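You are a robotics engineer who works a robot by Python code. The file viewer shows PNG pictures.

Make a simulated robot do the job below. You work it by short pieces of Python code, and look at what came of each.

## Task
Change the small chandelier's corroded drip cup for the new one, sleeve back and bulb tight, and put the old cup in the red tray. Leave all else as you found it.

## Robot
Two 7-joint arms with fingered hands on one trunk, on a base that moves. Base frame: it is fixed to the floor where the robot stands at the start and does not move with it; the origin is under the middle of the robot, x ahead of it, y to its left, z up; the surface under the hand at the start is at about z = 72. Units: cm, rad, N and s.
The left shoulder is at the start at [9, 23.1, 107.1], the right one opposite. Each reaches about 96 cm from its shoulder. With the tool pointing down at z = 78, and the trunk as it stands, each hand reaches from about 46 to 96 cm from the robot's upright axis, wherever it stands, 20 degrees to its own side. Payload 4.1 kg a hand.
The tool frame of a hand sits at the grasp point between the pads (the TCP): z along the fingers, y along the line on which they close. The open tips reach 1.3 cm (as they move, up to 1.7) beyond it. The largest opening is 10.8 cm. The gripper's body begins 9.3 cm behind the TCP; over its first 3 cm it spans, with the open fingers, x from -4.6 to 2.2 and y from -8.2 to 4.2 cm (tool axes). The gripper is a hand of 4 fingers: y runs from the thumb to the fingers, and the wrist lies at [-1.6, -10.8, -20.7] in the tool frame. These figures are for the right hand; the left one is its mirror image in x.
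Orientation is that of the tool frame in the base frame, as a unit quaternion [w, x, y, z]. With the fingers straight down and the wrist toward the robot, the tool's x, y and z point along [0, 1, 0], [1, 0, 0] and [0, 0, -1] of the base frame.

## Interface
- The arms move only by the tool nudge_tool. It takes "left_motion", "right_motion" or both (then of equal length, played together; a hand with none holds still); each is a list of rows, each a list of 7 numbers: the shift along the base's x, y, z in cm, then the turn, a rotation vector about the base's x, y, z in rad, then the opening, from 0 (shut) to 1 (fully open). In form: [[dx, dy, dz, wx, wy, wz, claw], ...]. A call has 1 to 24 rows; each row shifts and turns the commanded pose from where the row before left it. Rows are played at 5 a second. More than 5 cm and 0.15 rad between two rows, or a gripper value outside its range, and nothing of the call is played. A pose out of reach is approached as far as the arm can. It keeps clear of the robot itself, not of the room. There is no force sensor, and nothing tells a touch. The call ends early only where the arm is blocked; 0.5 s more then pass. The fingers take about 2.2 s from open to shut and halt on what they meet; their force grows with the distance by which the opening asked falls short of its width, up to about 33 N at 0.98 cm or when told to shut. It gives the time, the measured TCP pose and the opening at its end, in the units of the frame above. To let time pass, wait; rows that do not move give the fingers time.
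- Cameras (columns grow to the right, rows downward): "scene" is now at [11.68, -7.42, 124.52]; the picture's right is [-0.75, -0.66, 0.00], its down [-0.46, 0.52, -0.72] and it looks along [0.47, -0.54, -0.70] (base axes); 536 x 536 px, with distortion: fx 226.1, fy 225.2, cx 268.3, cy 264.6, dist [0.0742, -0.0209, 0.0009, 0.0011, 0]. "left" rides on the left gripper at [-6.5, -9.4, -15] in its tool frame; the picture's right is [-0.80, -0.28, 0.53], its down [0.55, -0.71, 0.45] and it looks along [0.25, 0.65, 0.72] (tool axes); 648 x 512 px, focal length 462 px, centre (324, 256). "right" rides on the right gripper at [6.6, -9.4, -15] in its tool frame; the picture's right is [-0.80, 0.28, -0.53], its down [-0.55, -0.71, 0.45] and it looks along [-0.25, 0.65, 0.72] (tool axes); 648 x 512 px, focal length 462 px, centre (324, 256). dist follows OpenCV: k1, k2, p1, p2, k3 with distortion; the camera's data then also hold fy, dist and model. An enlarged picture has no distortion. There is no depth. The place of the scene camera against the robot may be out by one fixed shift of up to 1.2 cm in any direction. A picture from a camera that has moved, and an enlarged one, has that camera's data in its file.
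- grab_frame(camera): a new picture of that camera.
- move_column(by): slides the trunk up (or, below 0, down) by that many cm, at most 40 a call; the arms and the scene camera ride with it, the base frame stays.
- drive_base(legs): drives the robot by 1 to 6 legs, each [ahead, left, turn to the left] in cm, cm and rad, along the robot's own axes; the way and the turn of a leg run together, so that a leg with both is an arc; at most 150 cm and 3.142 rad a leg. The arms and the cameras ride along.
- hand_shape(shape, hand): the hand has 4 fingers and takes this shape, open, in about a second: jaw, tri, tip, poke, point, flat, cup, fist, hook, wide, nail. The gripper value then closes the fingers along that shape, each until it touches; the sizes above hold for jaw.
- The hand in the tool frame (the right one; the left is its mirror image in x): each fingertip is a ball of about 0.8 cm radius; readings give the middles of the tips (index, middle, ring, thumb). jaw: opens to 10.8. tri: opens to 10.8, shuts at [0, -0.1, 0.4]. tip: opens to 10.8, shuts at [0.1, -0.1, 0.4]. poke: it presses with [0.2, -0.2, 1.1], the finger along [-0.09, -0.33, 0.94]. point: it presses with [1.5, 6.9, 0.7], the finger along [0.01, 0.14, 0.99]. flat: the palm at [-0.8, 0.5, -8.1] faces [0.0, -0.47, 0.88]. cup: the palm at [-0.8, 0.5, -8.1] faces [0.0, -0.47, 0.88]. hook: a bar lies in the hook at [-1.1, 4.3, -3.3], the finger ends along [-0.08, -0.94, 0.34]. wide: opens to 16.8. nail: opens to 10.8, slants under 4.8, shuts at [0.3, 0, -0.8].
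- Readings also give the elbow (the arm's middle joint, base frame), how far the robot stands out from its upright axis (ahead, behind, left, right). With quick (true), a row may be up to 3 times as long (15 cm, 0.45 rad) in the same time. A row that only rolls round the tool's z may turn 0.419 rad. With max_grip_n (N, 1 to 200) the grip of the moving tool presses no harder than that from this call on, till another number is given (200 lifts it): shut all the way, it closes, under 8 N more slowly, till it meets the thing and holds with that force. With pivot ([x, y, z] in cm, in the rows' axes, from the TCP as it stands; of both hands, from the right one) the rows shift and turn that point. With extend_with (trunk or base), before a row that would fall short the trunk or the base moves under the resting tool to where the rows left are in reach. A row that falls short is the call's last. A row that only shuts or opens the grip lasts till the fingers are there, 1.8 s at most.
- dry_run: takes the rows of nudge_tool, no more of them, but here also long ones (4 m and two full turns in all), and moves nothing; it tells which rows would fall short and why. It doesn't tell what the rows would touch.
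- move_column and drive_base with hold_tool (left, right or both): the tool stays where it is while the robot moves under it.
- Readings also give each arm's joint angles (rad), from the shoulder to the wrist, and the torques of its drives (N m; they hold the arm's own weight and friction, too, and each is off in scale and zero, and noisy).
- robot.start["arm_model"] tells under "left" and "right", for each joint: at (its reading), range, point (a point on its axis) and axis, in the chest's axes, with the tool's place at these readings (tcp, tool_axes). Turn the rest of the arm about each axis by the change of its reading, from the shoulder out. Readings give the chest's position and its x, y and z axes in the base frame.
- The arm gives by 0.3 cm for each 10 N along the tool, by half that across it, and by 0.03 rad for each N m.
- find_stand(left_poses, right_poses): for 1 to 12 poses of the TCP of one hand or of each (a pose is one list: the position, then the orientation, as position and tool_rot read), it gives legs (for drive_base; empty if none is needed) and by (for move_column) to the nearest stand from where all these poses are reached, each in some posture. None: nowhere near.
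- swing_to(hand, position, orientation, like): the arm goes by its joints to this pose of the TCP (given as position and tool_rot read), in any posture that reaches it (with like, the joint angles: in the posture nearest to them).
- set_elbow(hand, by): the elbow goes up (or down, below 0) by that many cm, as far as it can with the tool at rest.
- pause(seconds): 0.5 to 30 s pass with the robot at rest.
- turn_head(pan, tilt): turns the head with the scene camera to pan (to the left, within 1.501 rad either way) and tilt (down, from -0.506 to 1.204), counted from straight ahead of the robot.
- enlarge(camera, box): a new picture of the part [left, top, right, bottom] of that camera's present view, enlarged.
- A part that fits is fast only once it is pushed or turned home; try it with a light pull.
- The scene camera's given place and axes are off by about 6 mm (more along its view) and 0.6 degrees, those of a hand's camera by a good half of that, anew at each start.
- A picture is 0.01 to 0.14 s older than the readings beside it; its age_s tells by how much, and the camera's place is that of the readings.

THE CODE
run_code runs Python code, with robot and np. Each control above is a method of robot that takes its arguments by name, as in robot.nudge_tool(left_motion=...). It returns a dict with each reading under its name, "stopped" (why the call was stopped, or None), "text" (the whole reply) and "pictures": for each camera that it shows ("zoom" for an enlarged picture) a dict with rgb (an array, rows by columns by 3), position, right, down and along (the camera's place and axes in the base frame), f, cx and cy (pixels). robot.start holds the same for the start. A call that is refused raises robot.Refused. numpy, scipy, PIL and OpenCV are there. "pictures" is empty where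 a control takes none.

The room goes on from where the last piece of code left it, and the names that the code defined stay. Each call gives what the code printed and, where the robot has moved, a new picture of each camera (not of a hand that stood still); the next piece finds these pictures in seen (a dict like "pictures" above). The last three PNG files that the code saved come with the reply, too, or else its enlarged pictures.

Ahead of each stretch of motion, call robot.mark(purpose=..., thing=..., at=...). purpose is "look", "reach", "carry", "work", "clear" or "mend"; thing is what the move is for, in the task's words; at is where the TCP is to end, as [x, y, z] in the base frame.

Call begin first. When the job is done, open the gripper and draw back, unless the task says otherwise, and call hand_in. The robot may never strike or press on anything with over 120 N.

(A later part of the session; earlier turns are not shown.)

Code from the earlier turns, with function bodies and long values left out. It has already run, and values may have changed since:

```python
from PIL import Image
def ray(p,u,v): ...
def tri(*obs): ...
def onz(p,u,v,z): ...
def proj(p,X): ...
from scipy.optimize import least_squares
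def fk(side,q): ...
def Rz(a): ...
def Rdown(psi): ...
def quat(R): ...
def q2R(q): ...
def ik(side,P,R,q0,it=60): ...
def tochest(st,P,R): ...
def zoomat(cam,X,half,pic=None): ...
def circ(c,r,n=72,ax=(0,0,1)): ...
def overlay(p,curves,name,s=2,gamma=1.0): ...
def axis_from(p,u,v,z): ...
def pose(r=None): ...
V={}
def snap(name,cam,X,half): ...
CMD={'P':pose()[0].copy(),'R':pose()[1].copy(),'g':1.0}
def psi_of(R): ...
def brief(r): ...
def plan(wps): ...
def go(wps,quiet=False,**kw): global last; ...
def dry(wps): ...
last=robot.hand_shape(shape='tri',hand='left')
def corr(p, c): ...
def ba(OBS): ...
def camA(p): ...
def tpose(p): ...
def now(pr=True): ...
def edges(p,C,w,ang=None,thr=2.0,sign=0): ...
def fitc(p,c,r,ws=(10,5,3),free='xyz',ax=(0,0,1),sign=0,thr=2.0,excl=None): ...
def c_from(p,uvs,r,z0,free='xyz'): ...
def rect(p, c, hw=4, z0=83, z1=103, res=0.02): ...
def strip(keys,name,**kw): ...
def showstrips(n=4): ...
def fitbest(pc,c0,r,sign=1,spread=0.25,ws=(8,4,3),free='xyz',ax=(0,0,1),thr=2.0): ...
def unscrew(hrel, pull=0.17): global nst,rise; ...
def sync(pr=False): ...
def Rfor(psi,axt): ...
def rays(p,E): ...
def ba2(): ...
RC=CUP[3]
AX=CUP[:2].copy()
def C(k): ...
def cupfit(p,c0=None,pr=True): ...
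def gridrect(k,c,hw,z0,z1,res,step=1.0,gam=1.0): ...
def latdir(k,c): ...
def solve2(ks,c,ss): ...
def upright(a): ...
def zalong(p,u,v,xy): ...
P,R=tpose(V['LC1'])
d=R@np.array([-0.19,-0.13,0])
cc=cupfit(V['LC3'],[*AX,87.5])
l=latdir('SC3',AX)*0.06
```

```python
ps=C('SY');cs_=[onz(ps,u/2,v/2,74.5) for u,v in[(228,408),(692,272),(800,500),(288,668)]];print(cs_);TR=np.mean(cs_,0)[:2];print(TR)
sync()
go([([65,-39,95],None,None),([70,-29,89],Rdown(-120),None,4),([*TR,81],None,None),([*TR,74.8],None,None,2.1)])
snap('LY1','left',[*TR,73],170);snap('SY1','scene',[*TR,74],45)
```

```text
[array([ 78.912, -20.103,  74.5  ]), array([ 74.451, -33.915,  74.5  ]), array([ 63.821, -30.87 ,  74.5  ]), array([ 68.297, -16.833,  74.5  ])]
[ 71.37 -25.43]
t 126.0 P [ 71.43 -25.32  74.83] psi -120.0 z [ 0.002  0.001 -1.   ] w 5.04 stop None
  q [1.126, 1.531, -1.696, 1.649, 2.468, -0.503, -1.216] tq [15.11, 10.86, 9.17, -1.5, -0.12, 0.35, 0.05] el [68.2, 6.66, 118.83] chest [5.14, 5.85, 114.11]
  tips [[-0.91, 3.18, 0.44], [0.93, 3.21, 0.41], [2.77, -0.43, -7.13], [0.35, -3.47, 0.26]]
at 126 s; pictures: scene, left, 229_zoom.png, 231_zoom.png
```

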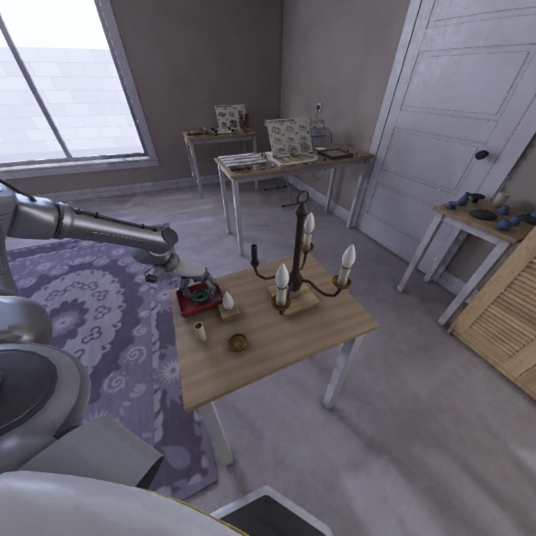

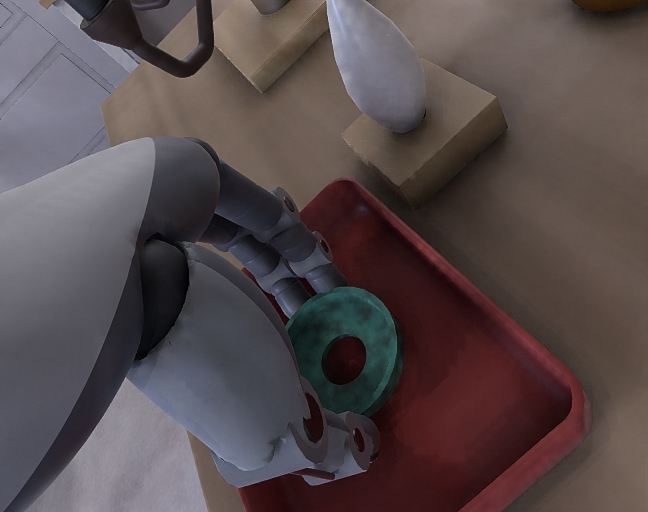

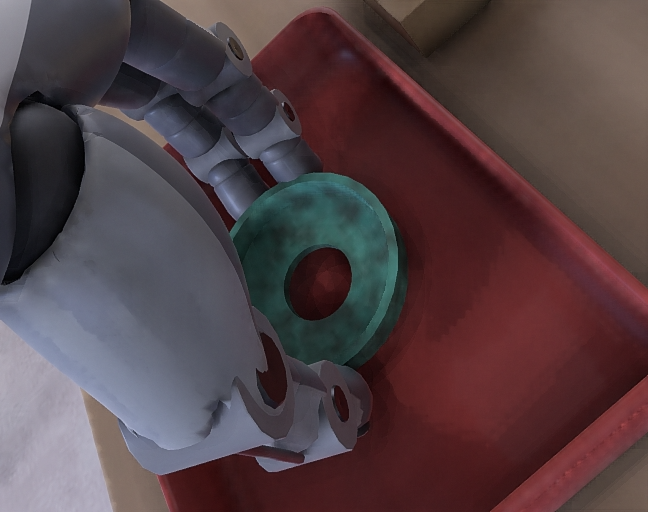

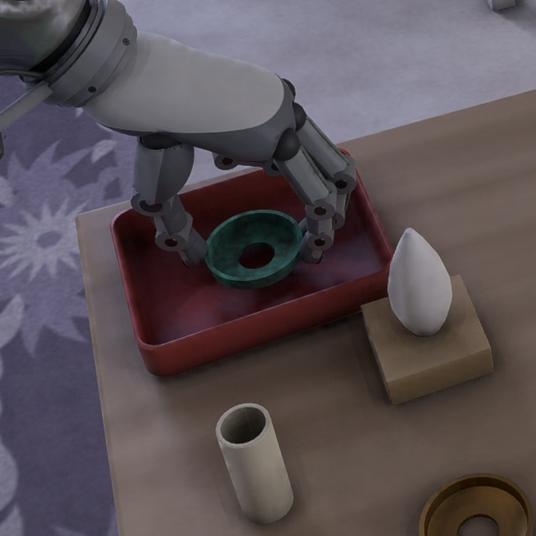

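```python
def fit_tilt(pc,c,r,ax0=(0,0,1),sign=1,ws=(10,6,4,3),thr=2.0,extra=None):
    c=np.array(c,float);ax=np.array(ax0,float);ax=ax/ax[2];o=pc['position']
    for w in ws:
        E=edges(pc,circ(c,r,200,ax),w,thr=thr,sign=sign);D=rays(pc,E)
        def f(x):
            a=np.array([x[3],x[4],1.]);X=o+D*(((x[:3]-o)@a)/(D@a))[:,None];return np.linalg.norm(X-x[:3],axis=1)-r
        s=least_squares(f,np.r_[c,ax[:2]],loss='cauchy',f_scale=.015);c=s.x[:3];ax=np.r_[s.x[3:],1]
    return c,ax,int((np.abs(s.fun)<.025).sum())
def best_tilt(k,c0,r=None,sign=1):
    out=[]
    for a in[(0,0),(.12,0),(-.12,0),(0,.12),(0,-.12),(.16,-.12),(-.16,.12)]:
        try:out.append(fit_tilt(C(k),c0,r or RC,(*a,1),sign))
        except Exception:pass
    return max(out,key=lambda t:t[2])
for k,c0 in[('SC1',[*AX,85.4]),('SC3',[*AX,87.4]),('SC4',[*AX,94]),('SY1',[*TR,74.4])]:
    print(k,best_tilt(k,c0))
go([(CMD['P']+[0,0,-0.9],None,None,0.45)],quiet=True)
robot.mark(purpose='clear',thing='old cup in the red tray',at=[71.4,-25.4,82])
go([(None,None,.56),(None,None,.66)])
snap('SY2','scene',[*TR,74],45)
```

```text
SC1 (array([ 59.157, -41.338,  89.193]), array([ 0.021, -0.03 ,  1.   ]), 106)
SC3 (array([ 60.257, -42.174,  90.024]), array([-0.009, -0.005,  1.   ]), 94)
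SC4 (array([ 59.794, -41.773,  96.644]), array([ 0.02 , -0.017,  1.   ]), 106)
SY1 (array([ 71.62 , -25.435,  73.988]), array([-0.006,  0.009,  1.   ]), 131)
t 128.7 P [ 71.38 -25.34  73.93] psi -120.0 z [ 0.002  0.001 -1.   ] w 7.05 stop None
  q [1.105, 1.515, -1.684, 1.635, 2.473, -0.496, -1.23] tq [16.17, 12.27, 8.89, -0.71, -0.15, 0.31, 0.18] el [68.17, 6.4, 118.31] chest [5.14, 5.85, 114.11]
  tips [[-0.97, 4.28, 0.4], [0.85, 4.33, 0.36], [2.69, -0.78, -6.08], [0.48, -4.32, 0.27]]
at 129 s; pictures: scene, left, 236_zoom.png
```

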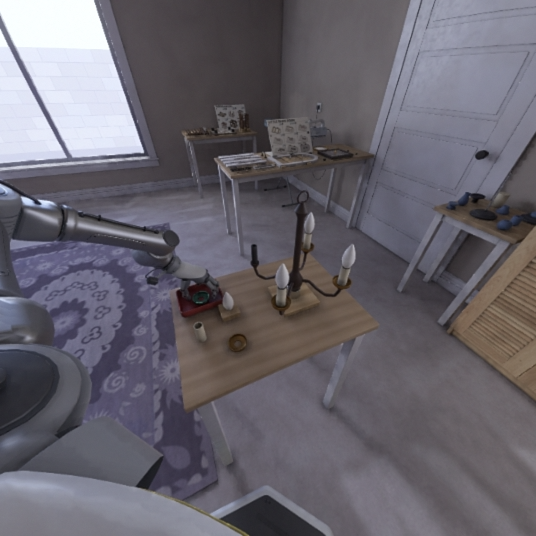

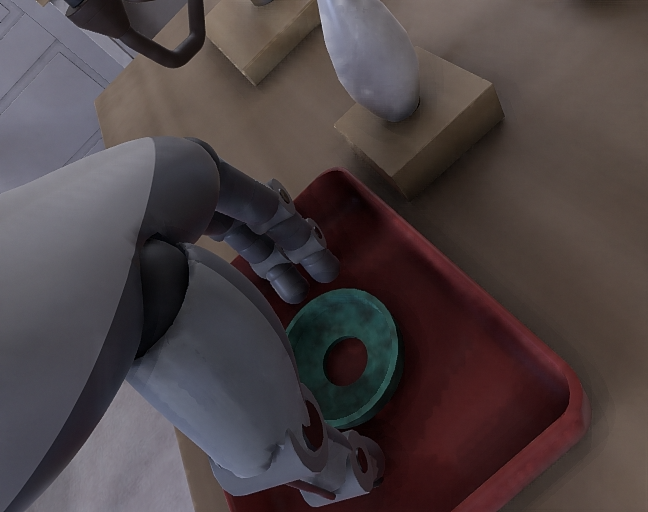

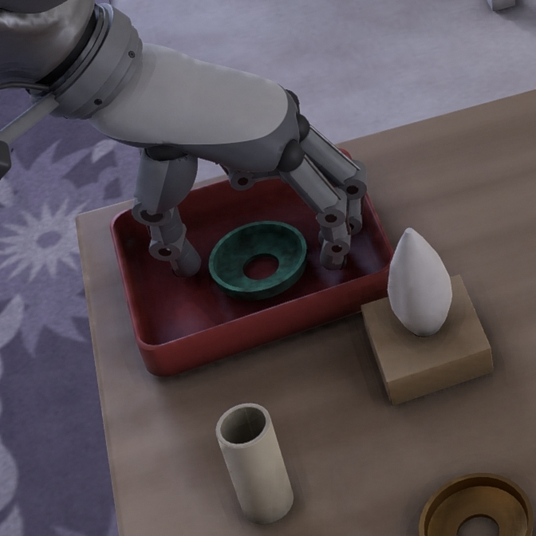

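```python
NEW=np.array([47.98,-24.39,72.88])
sync()
go([([*TR,82],None,None,3.0)],quiet=True)
robot.mark(purpose='reach',thing='new drip cup',at=[48,-24.4,73.4])
go([([67,-25,86],None,None,4),([53,-24.5,86],Rdown(-125),.72,4),([*NEW[:2],81],None,None),([*NEW[:2],75.6],None,None,2.0)])
snap('LN2','left',NEW,120);snap('SN2','scene',NEW+[0,0,2],45)
cc=cupfit(V['LN2'],NEW)
Image.fromarray(np.hstack([gridrect('SN2',NEW,7,66,82,.025),gridrect('LN2',cc,5,66,82,.025)])).save('b.png')
```

```text
t 132.5 P [ 48.   -24.37  75.63] psi -124.7 z [-0.004  0.001 -1.   ] w 7.73 stop None
  q [0.946, 1.524, -1.749, 2.302, 0.545, -0.286, 0.576] tq [12.46, 12.19, 7.45, 4.12, -0.67, 0.63, 0.04] el [68.32, 8.38, 116.26] chest [5.14, 5.67, 114.18]
  tips [[-1.06, 4.66, 0.54], [0.91, 4.64, 0.41], [2.69, -0.78, -6.08], [0.44, -4.59, 0.35]]
cup [ 47.941 -24.319  72.844] 102 tool [-0.011 -0.178  2.71 ] P [ 47.858 -24.466  75.554] psi -124.77 [-0.004 -0.002 -1.   ]
at 133 s; pictures: scene, left, b.png
```

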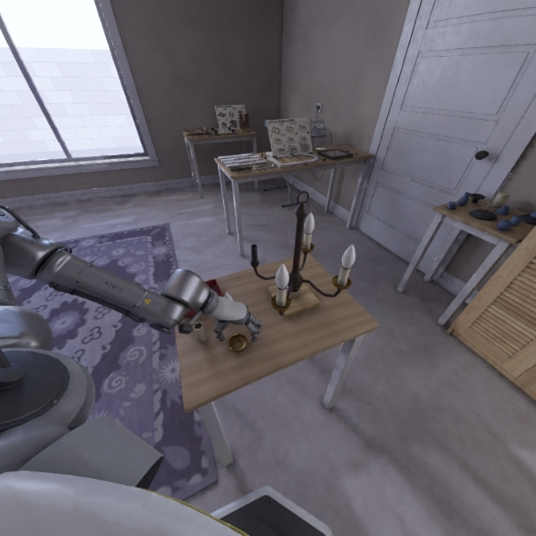

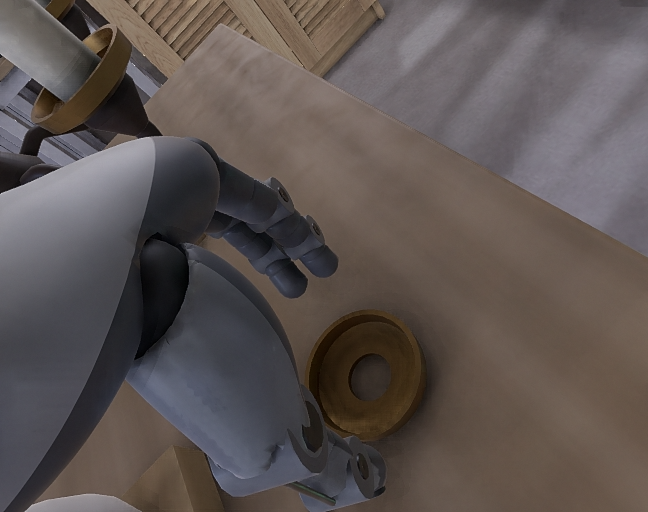

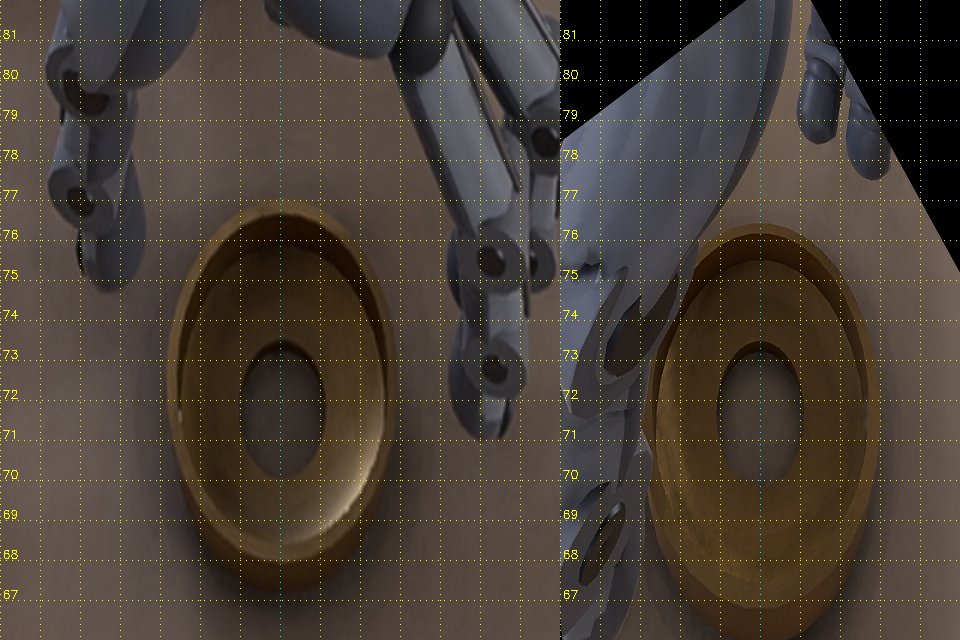

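```python
P,R=tpose(V['LN2'])
d=R@np.array([0.0,-0.15,0])
go([(CMD['P']+d+[0,0,-2.2],None,.65,0.75)],quiet=True)
go([(None,None,0.0)],max_grip_n=8)
snap('LN3','left',NEW,130);snap('SN3','scene',NEW+[0,0,2],45)
cc=cupfit(V['LN3'],NEW)
```

```text
t 134.8 P [ 48.03 -24.15  73.46] psi -124.7 z [-0.005 -0.003 -1.   ] w 5.16 stop None
  q [0.869, 1.491, -1.709, 2.258, 0.485, -0.276, 0.597] tq [12.8, 11.9, 7.13, 3.62, -0.64, 0.7, 0.09] el [68.55, 8.33, 114.12] chest [5.12, 5.69, 114.18]
  tips [[-0.92, 3.26, 0.57], [1.03, 3.3, 0.36], [2.65, -0.79, -6.21], [0.33, -3.53, 0.33]]
cup [ 47.827 -24.329  73.001] 69 tool [-0.057 -0.009  0.567] P [ 47.871 -24.367  73.568] psi -124.70 [-0.004 -0.004 -1.   ]
at 135 s; pictures: scene, left, 249_zoom.png, 251_zoom.png
```

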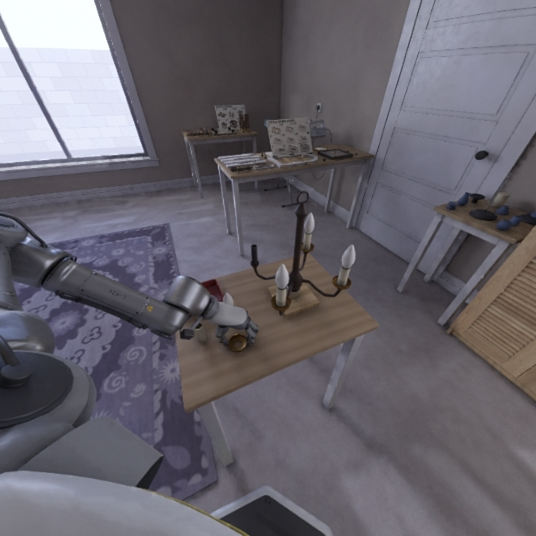

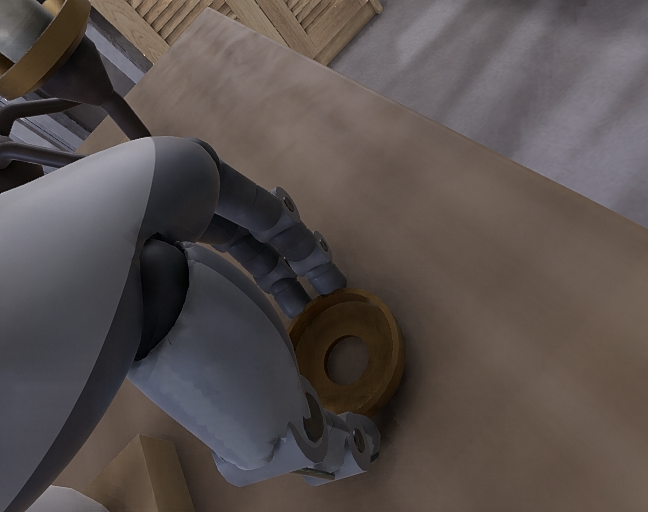

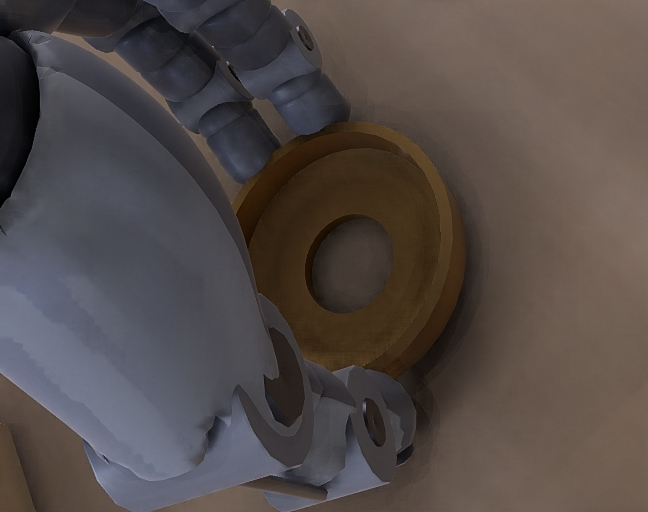

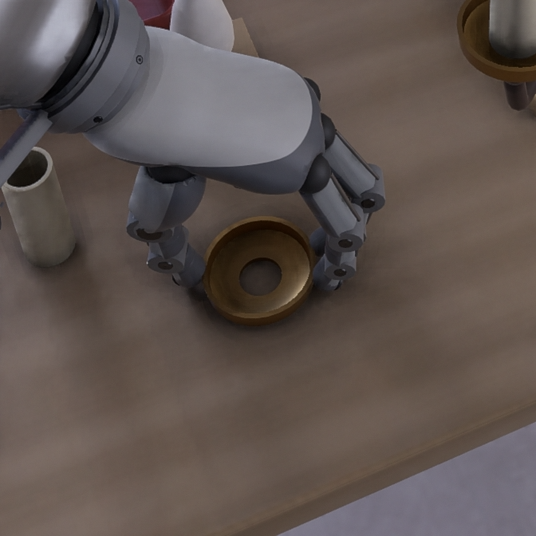

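```python
robot.mark(purpose='carry',thing='new drip cup, over the socket onto its seat',at=[62.9,-44.3,85.9])
sync()
go([(CMD['P']+[0,0,2],None,None,1.0),([49.5,-24,85],Rdown(-125),None,3.3),([57,-30,93],None,None,4),([62,-41,95.5],None,None,3.5),([AX[0],AX[1],94.1],None,None,1.8)])
snap('LN4','left',[*AX,92],110);snap('SN4','scene',[*AX,91],45)
cc=cupfit(V['LN4'],[*AX,93.5])
Image.fromarray(np.hstack([gridrect('SN4',AX,4,86,98,.015,gam=.7),gridrect('LN4',AX,3.5,86,98,.015,gam=.7)])).save('b.png')
```

```text
t 138.7 P [ 63.06 -44.18  93.94] psi -125.2 z [ 0.003  0.001 -1.   ] w 4.98 stop None
  q [1.599, 1.325, -1.719, 1.6, 2.257, -0.742, -0.703] tq [23.13, 6.44, 10.13, -2.92, -0.45, 0.71, 0.05] el [65.82, -3.69, 125.7] chest [5.12, 5.63, 114.42]
  tips [[-1.01, 3.2, 0.51], [0.92, 3.18, 0.41], [2.71, -0.52, -7.14], [0.33, -3.53, 0.33]]
cup [ 62.628 -44.329  93.471] 46 tool [-0.235  0.154  0.643] P [ 62.907 -44.34   94.114] psi -125.29 [ 0.002  0.002 -1.   ]
at 139 s; pictures: scene, left, b.png
```

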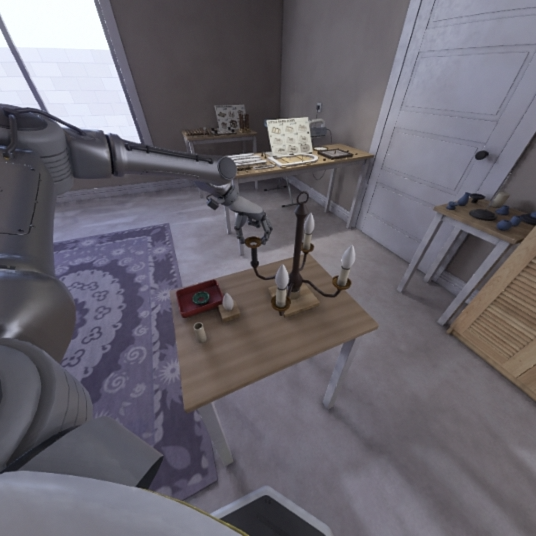

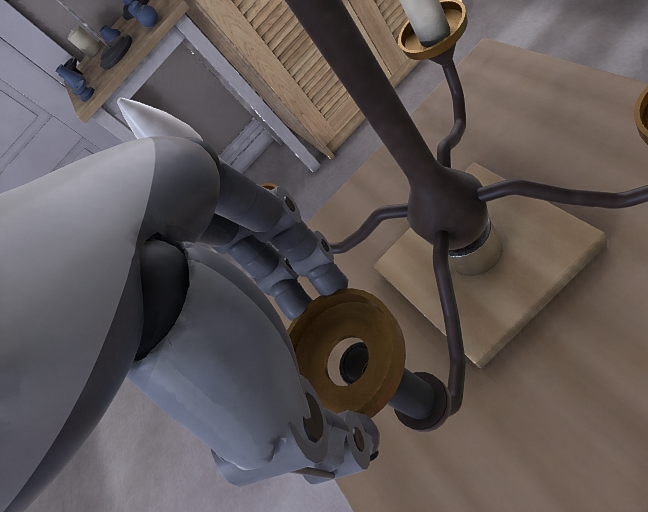

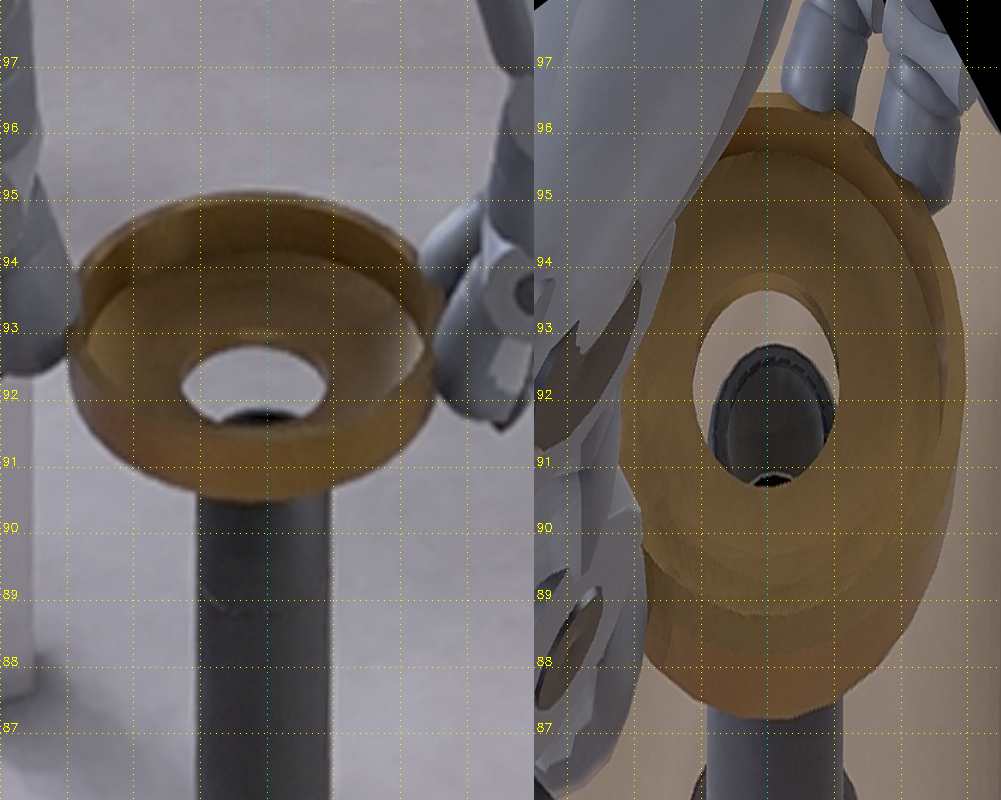

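```python
e=solve2(['SN4','LN4'],AX,[-0.14,-0.115]);print(e)
go([(CMD['P']+[-e[0],-e[1],-0.3],None,None),(CMD['P']+[-e[0],-e[1],-1.7],None,None,0.35)])
snap('LN5','left',[*AX,91],110);snap('SN5','scene',[*AX,91],45)
Image.fromarray(np.hstack([gridrect('SN5',AX,4,85,97,.015,gam=.7),gridrect('LN5',AX,3.5,85,97,.015,gam=.7)])).save('b.png')
```

```text
[0.116 0.087]
t 140.2 P [ 62.91 -44.45  92.24] psi -125.2 z [ 0.003  0.003 -1.   ] w 5.0 stop None
  q [1.567, 1.307, -1.716, 1.595, 2.246, -0.716, -0.709] tq [23.13, 6.07, 9.96, -2.86, -0.57, 0.79, -0.02] el [65.91, -4.26, 124.85] chest [5.13, 5.61, 114.41]
  tips [[-1.07, 3.24, 0.4], [0.92, 3.18, 0.41], [2.71, -0.52, -7.14], [0.33, -3.53, 0.33]]
at 140 s; pictures: scene, left, b.png
```

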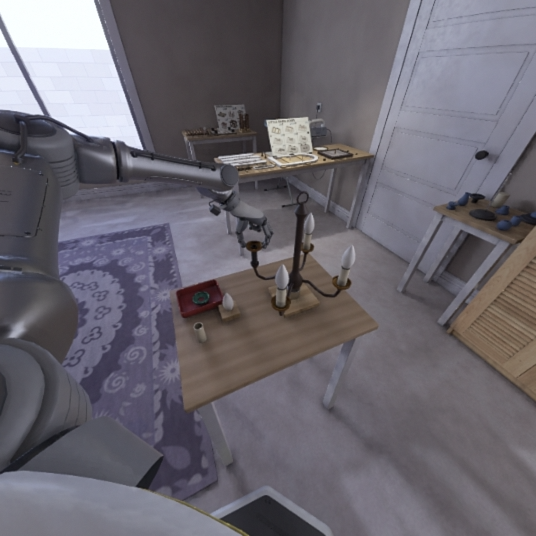

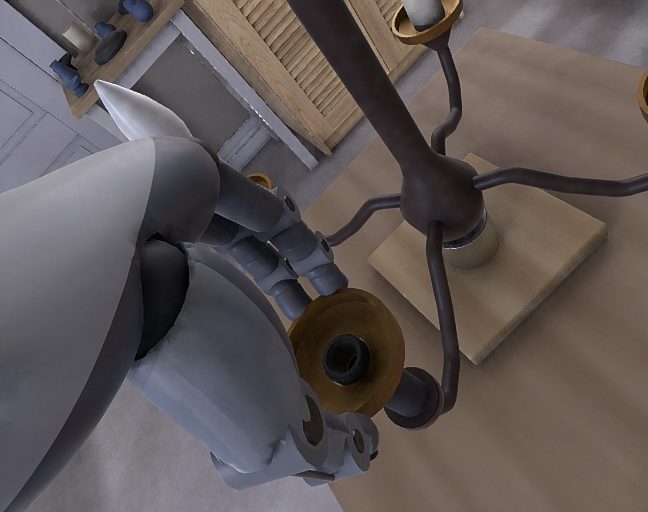

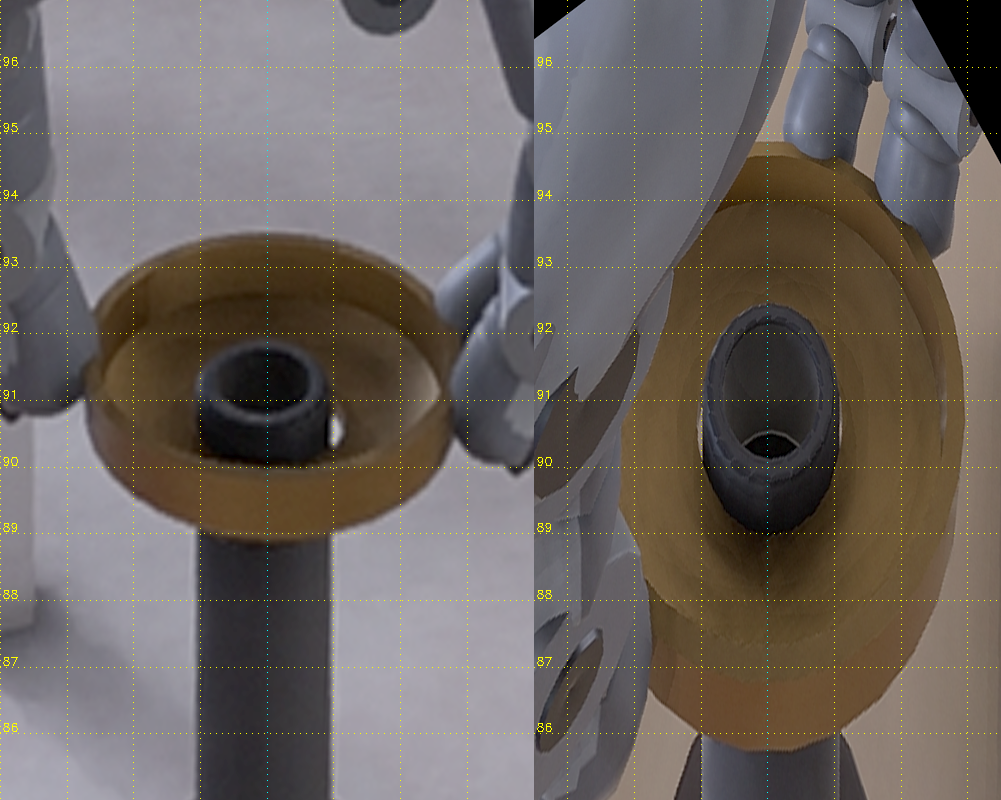

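```python
e=solve2(['SN5','LN5'],AX,[0.08,0.0]);print(e)
go([(CMD['P']+[-e[0],-e[1],-0.7],None,None,.8),(CMD['P']+[-e[0],-e[1],-5.6],None,None,0.82),(CMD['P']+[-e[0],-e[1],-6.2],None,None,0.3)])
snap('LN6','left',[*AX,85],130);snap('SN6','scene',[*AX,87],45)
Image.fromarray(np.hstack([gridrect('SC2',AX,4,81,93,.015,gam=.7),gridrect('SN6',AX,4,81,93,.015,gam=.7),gridrect('LN6',AX,3.5,81,93,.015,gam=.7)])).save('b.png')
```

```text
[-0.001 -0.101]
t 142.5 P [ 63.   -44.3   86.03] psi -125.2 z [ 0.003  0.003 -1.   ] w 5.03 stop None
  q [1.464, 1.26, -1.719, 1.567, 2.238, -0.627, -0.763] tq [23.1, 8.06, 10.18, -1.75, -0.38, 0.79, 0.05] el [66.17, -5.53, 122.17] chest [5.07, 5.77, 114.35]
  tips [[-1.07, 3.24, 0.4], [0.86, 3.22, 0.42], [2.71, -0.52, -7.14], [0.33, -3.53, 0.33]]
at 142 s; pictures: scene, left, b.png
```

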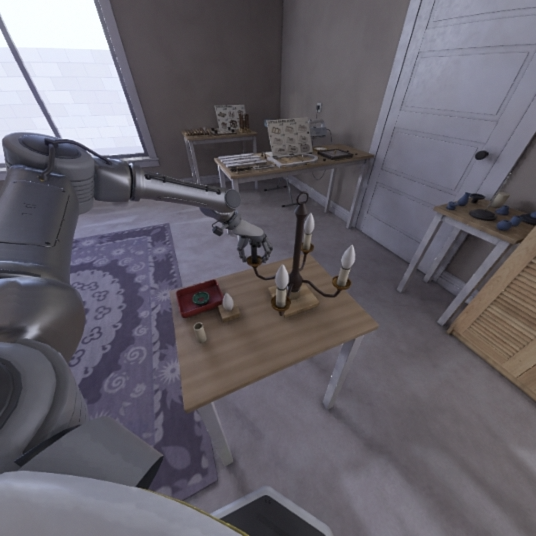

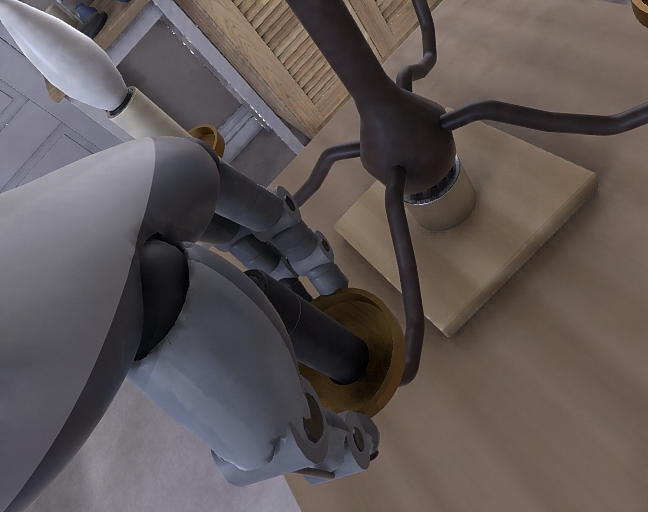

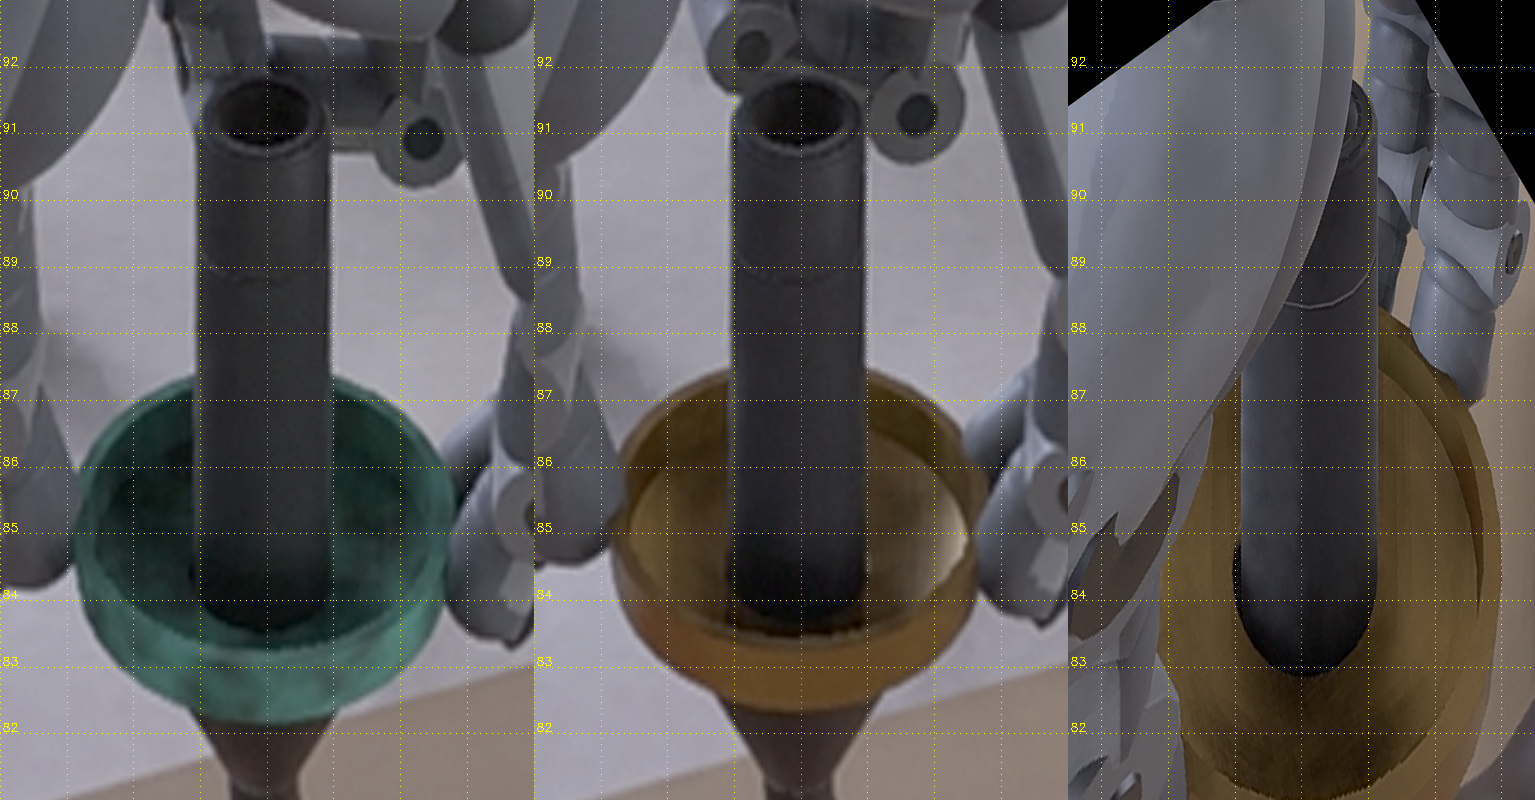

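```python
c,r_,n,E=fitbest(C('SY2'),[57,-17.5,78.35],1.085,free='xyr',spread=.15,ws=(5,3,2));print('sleeve top',c,r_,n)
SP=c[:2].copy()
go([(CMD['P']+[0,0,-0.18],None,None)],quiet=True)
sync()
robot.mark(purpose='clear',thing='new drip cup on its seat',at=[62.9,-44.3,95])
go([(None,None,.56),(None,None,.66),([*AX,94.5],None,None,2.9)],quiet=True)
robot.mark(purpose='reach',thing='sleeve',at=[float(SP[0]),float(SP[1]),76.8])
go([([62,-40,96],None,.6,4.6),([58,-24,91],None,.46,4.3),([*SP,85],None,.42,4),([*SP,81.5],None,None,2)])
snap('LV1','left',[*SP,76],80);snap('SV1','scene',[*SP,76],45);snap('SN7','scene',[*AX,87],45)
pc=C('LV1');P,R=tpose(V['LV1'])
c,r_,n,E=fitbest(pc,[*SP,78.35],1.3,free='xyz',spread=.15,sign=0,ws=(8,4,2));print('outer',c,r_,n,R.T@(c-P))
c,r_,n,E=fitbest(pc,[*SP,78.35],1.085,free='xyz',spread=.15,ws=(8,4,2));print('inner',c,r_,n,R.T@(c-P))
Image.fromarray(np.hstack([gridrect('SC1',AX,4,81,93,.02,gam=.7),gridrect('SN7',AX,4,81,93,.02,gam=.7)])).save('a.png')
Image.fromarray(np.hstack([gridrect('SV1',SP,4,68,84,.02,gam=.7),gridrect('LV1',SP,3.5,68,84,.02,gam=.7)])).save('b.png')
```

```text
sleeve top [ 56.949 -17.46   78.35 ] 1.0767028918694892 160
t 149.5 P [ 56.89 -17.24  81.39] psi -125.2 z [ 0.003  0.001 -1.   ] w 4.59 stop None
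  q [1.33, 1.834, -1.97, 2.347, 1.707, -0.293, -0.534] tq [9.62, 6.3, 7.81, 1.13, -0.66, 0.66, -0.02] el [66.27, 16.63, 125.27] chest [5.19, 5.73, 114.4]
  tips [[-0.91, 2.98, 0.41], [0.87, 3.03, 0.38], [2.68, -0.78, -5.97], [0.33, -3.14, 0.39]]
outer [ 57.101 -17.239  78.549] 1.3 144 [ 0.1   -0.128  2.921]
inner [ 57.105 -17.331  78.412] 1.085 157 [ 0.155 -0.056  3.058]
at 149 s; pictures: scene, left, a.png, b.png
```

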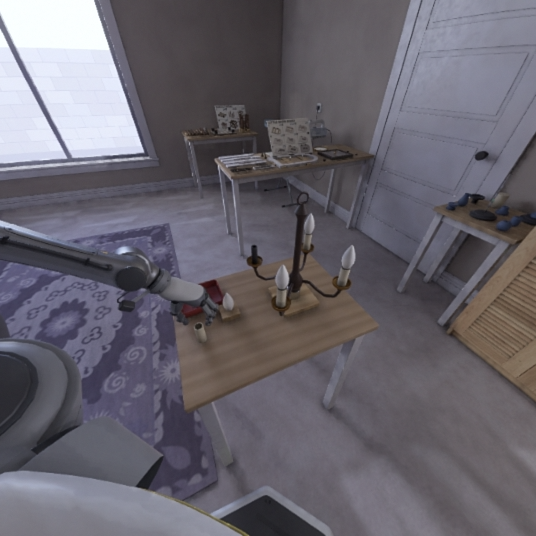

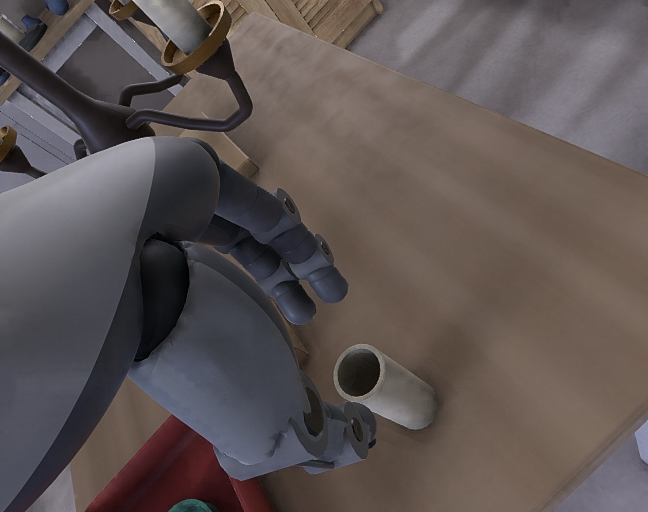

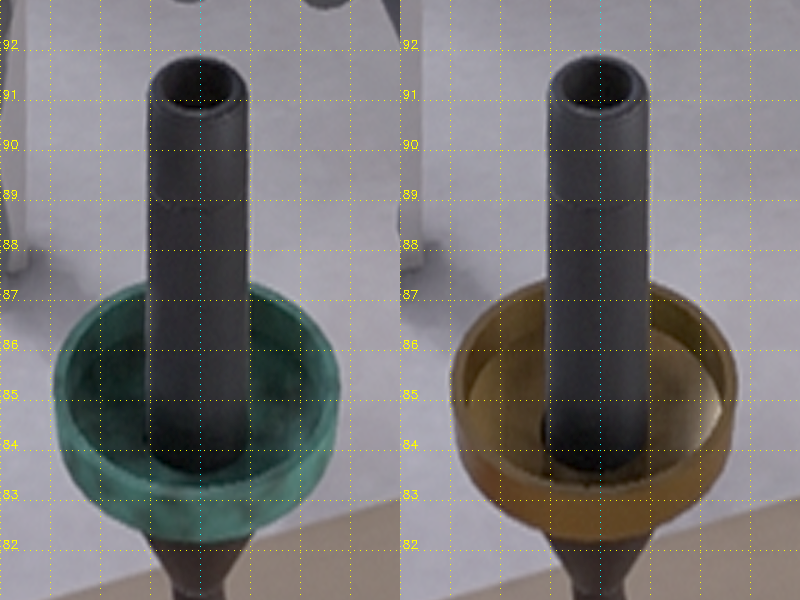

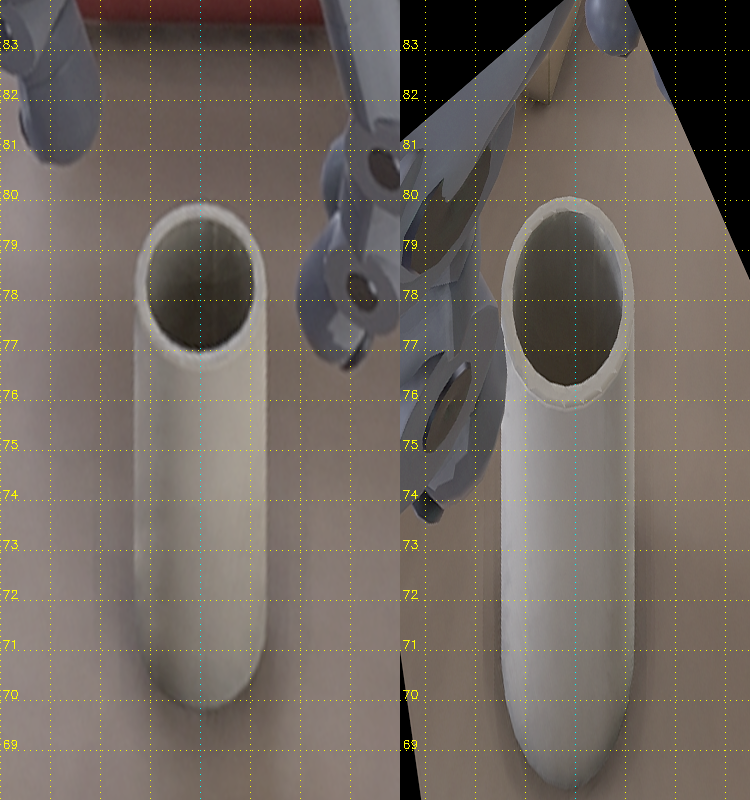

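```python
P,R=tpose(V['LV1'])
d=R@np.array([0.12,0.08,0])
go([(CMD['P']+d+[0,0,-4.5],None,.34,1.5)],quiet=True)
go([(None,None,0.0)],max_grip_n=8)
robot.mark(purpose='carry',thing='sleeve, back over the socket',at=[62.9,-44.3,89.6])
sync()
go([(CMD['P']+[0,0,2],None,None,1.0),([57.3,-19,88],Rdown(-125),None,3.3),([59.5,-29,96],None,None,4),([62.2,-41,99],None,None,3.5),([AX[0],AX[1]-.1,97.7],None,None,1.8)])
snap('LW1','left',[*AX,92],100);snap('SW1','scene',[*AX,93],45)
Image.fromarray(np.hstack([gridrect('SW1',AX,3,87,101,.015,gam=.7),gridrect('LW1',AX,3,87,101,.015,gam=.7)])).save('b.png')
```

```text
t 152.0 P [ 57.03 -17.5   76.92] psi -125.2 z [ 0.003  0.001 -1.   ] w 2.11 stop None
  q [1.227, 1.738, -2.012, 2.292, 1.503, -0.164, -0.403] tq [10.87, 8.18, 7.06, 1.71, -0.57, 0.8, 0.05] el [67.19, 13.84, 123.15] chest [5.18, 5.72, 114.4]
  tips [[-1.1, 1.69, 0.47], [0.98, 1.75, 0.38], [2.73, -0.81, -5.96], [0.07, -1.94, 0.29]]
t 155.7 P [ 62.98 -44.25  97.55] psi -125.2 z [ 0.001  0.004 -1.   ] w 1.93 stop None
  q [1.597, 1.351, -1.627, 1.609, 2.215, -0.826, -0.642] tq [22.48, 6.28, 10.72, -1.81, -0.58, 0.63, 0.15] el [66.1, -2.82, 126.4] chest [5.15, 5.63, 114.54]
  tips [[-0.87, 1.61, 0.42], [0.93, 1.57, 0.35], [2.75, -0.43, -7.07], [0.1, -1.78, 0.3]]
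at 156 s; pictures: scene, left, b.png
```

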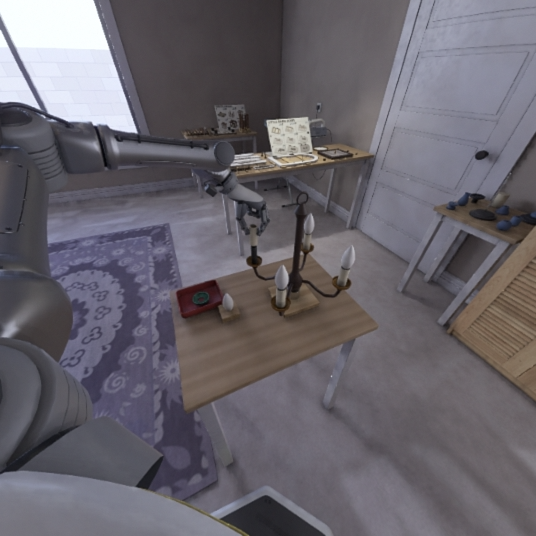

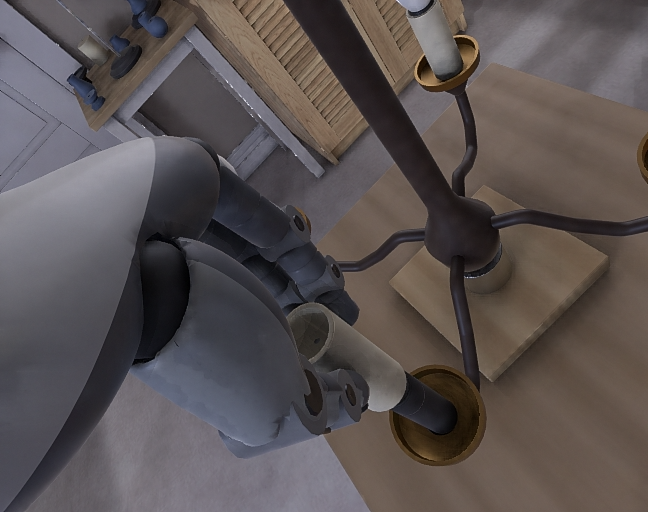

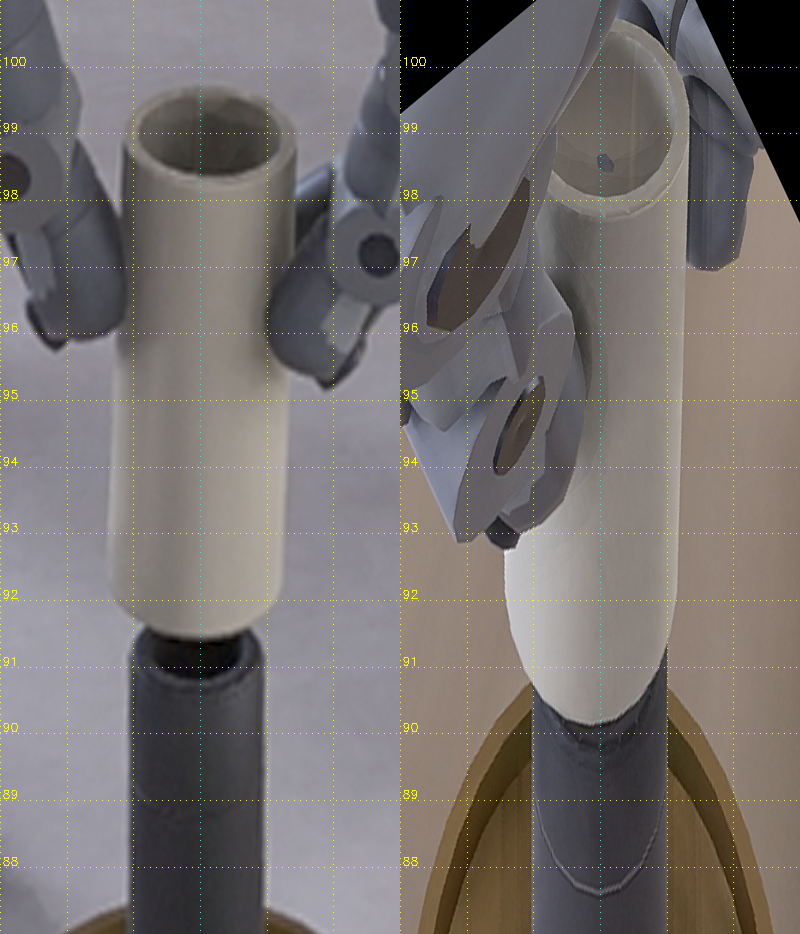

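```python
e=solve2(['SW1','LW1'],AX,[-0.015,-0.125]);a=solve2(['SW1','LW1'],AX,[-0.027,-0.02]);print(e,a)
P,R=CMD['P'].copy(),CMD['R'].copy();U=upright(a)
base=P+[0,0,-5.3]
P1=base+[-e[0],-e[1],-0.4]+U@(P-base)
go([(P1,U@R,None)],quiet=True)
snap('LW2','left',[*AX,92],100);snap('SW2','scene',[*AX,93],45)
Image.fromarray(np.hstack([gridrect('SW2',AX,3,87,101,.015,gam=.7),gridrect('LW2',AX,3,87,101,.015,gam=.7)])).save('b.png')
```

```text
[ 0.124 -0.079] [0.02  0.018]
at 156 s; pictures: scene, left, b.png
```

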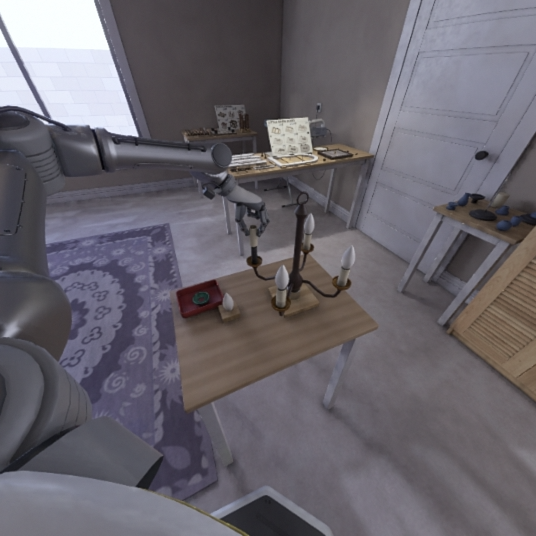

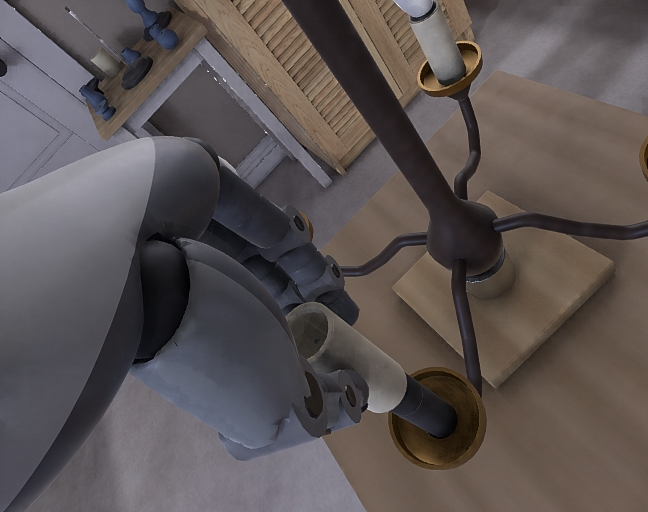

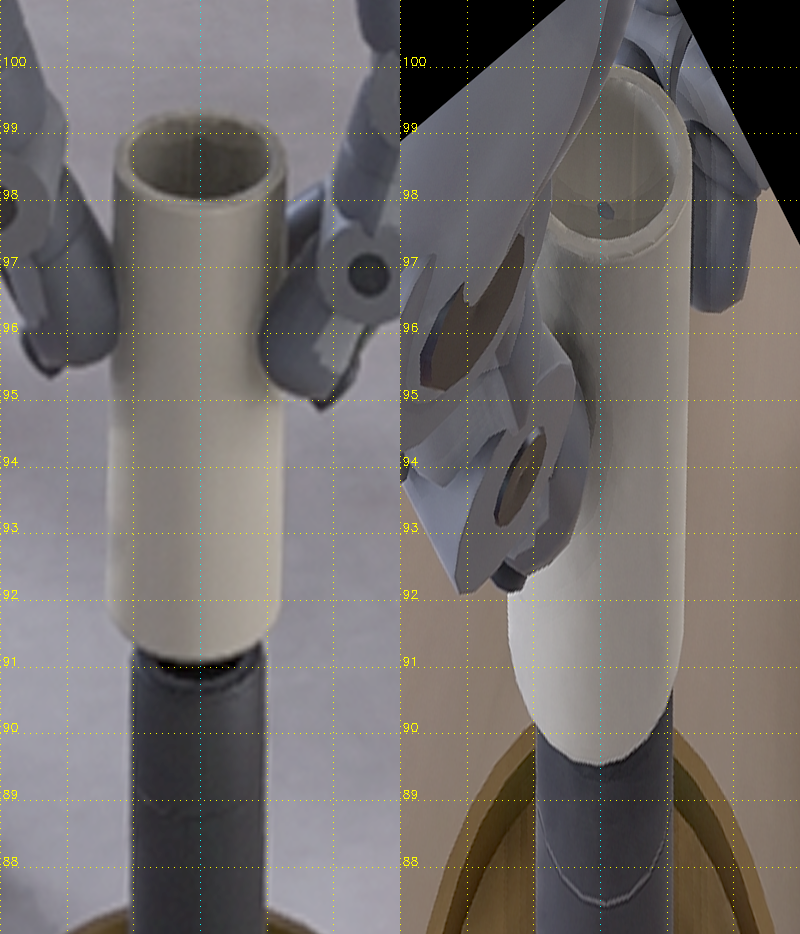

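```python
e=solve2(['SW2','LW2'],AX,[-0.06,-0.12]);print(e)
go([(CMD['P']+[-e[0],-e[1],-0.2],None,None),(CMD['P']+[-e[0],-e[1],-1.4],None,None,0.3)])
snap('LW3','left',[*AX,91],100);snap('SW3','scene',[*AX,92],45)
Image.fromarray(np.hstack([gridrect('SW3',AX,3,86,100,.015,gam=.7),gridrect('LW3',AX,3,86,100,.015,gam=.7)])).save('b.png')
```

```text
[ 0.119 -0.018]
t 157.9 P [ 62.79 -44.23  95.79] psi -125.3 z [-0.017 -0.022 -1.   ] w 1.91 stop None
  q [1.548, 1.354, -1.609, 1.618, 2.225, -0.778, -0.675] tq [21.92, 6.8, 10.31, -1.09, -0.43, 0.56, 0.11] el [66.55, -2.79, 125.27] chest [5.24, 5.57, 114.5]
  tips [[-0.87, 1.61, 0.42], [0.93, 1.57, 0.35], [2.75, -0.43, -7.07], [0.06, -1.72, 0.35]]
at 158 s; pictures: scene, left, b.png
```

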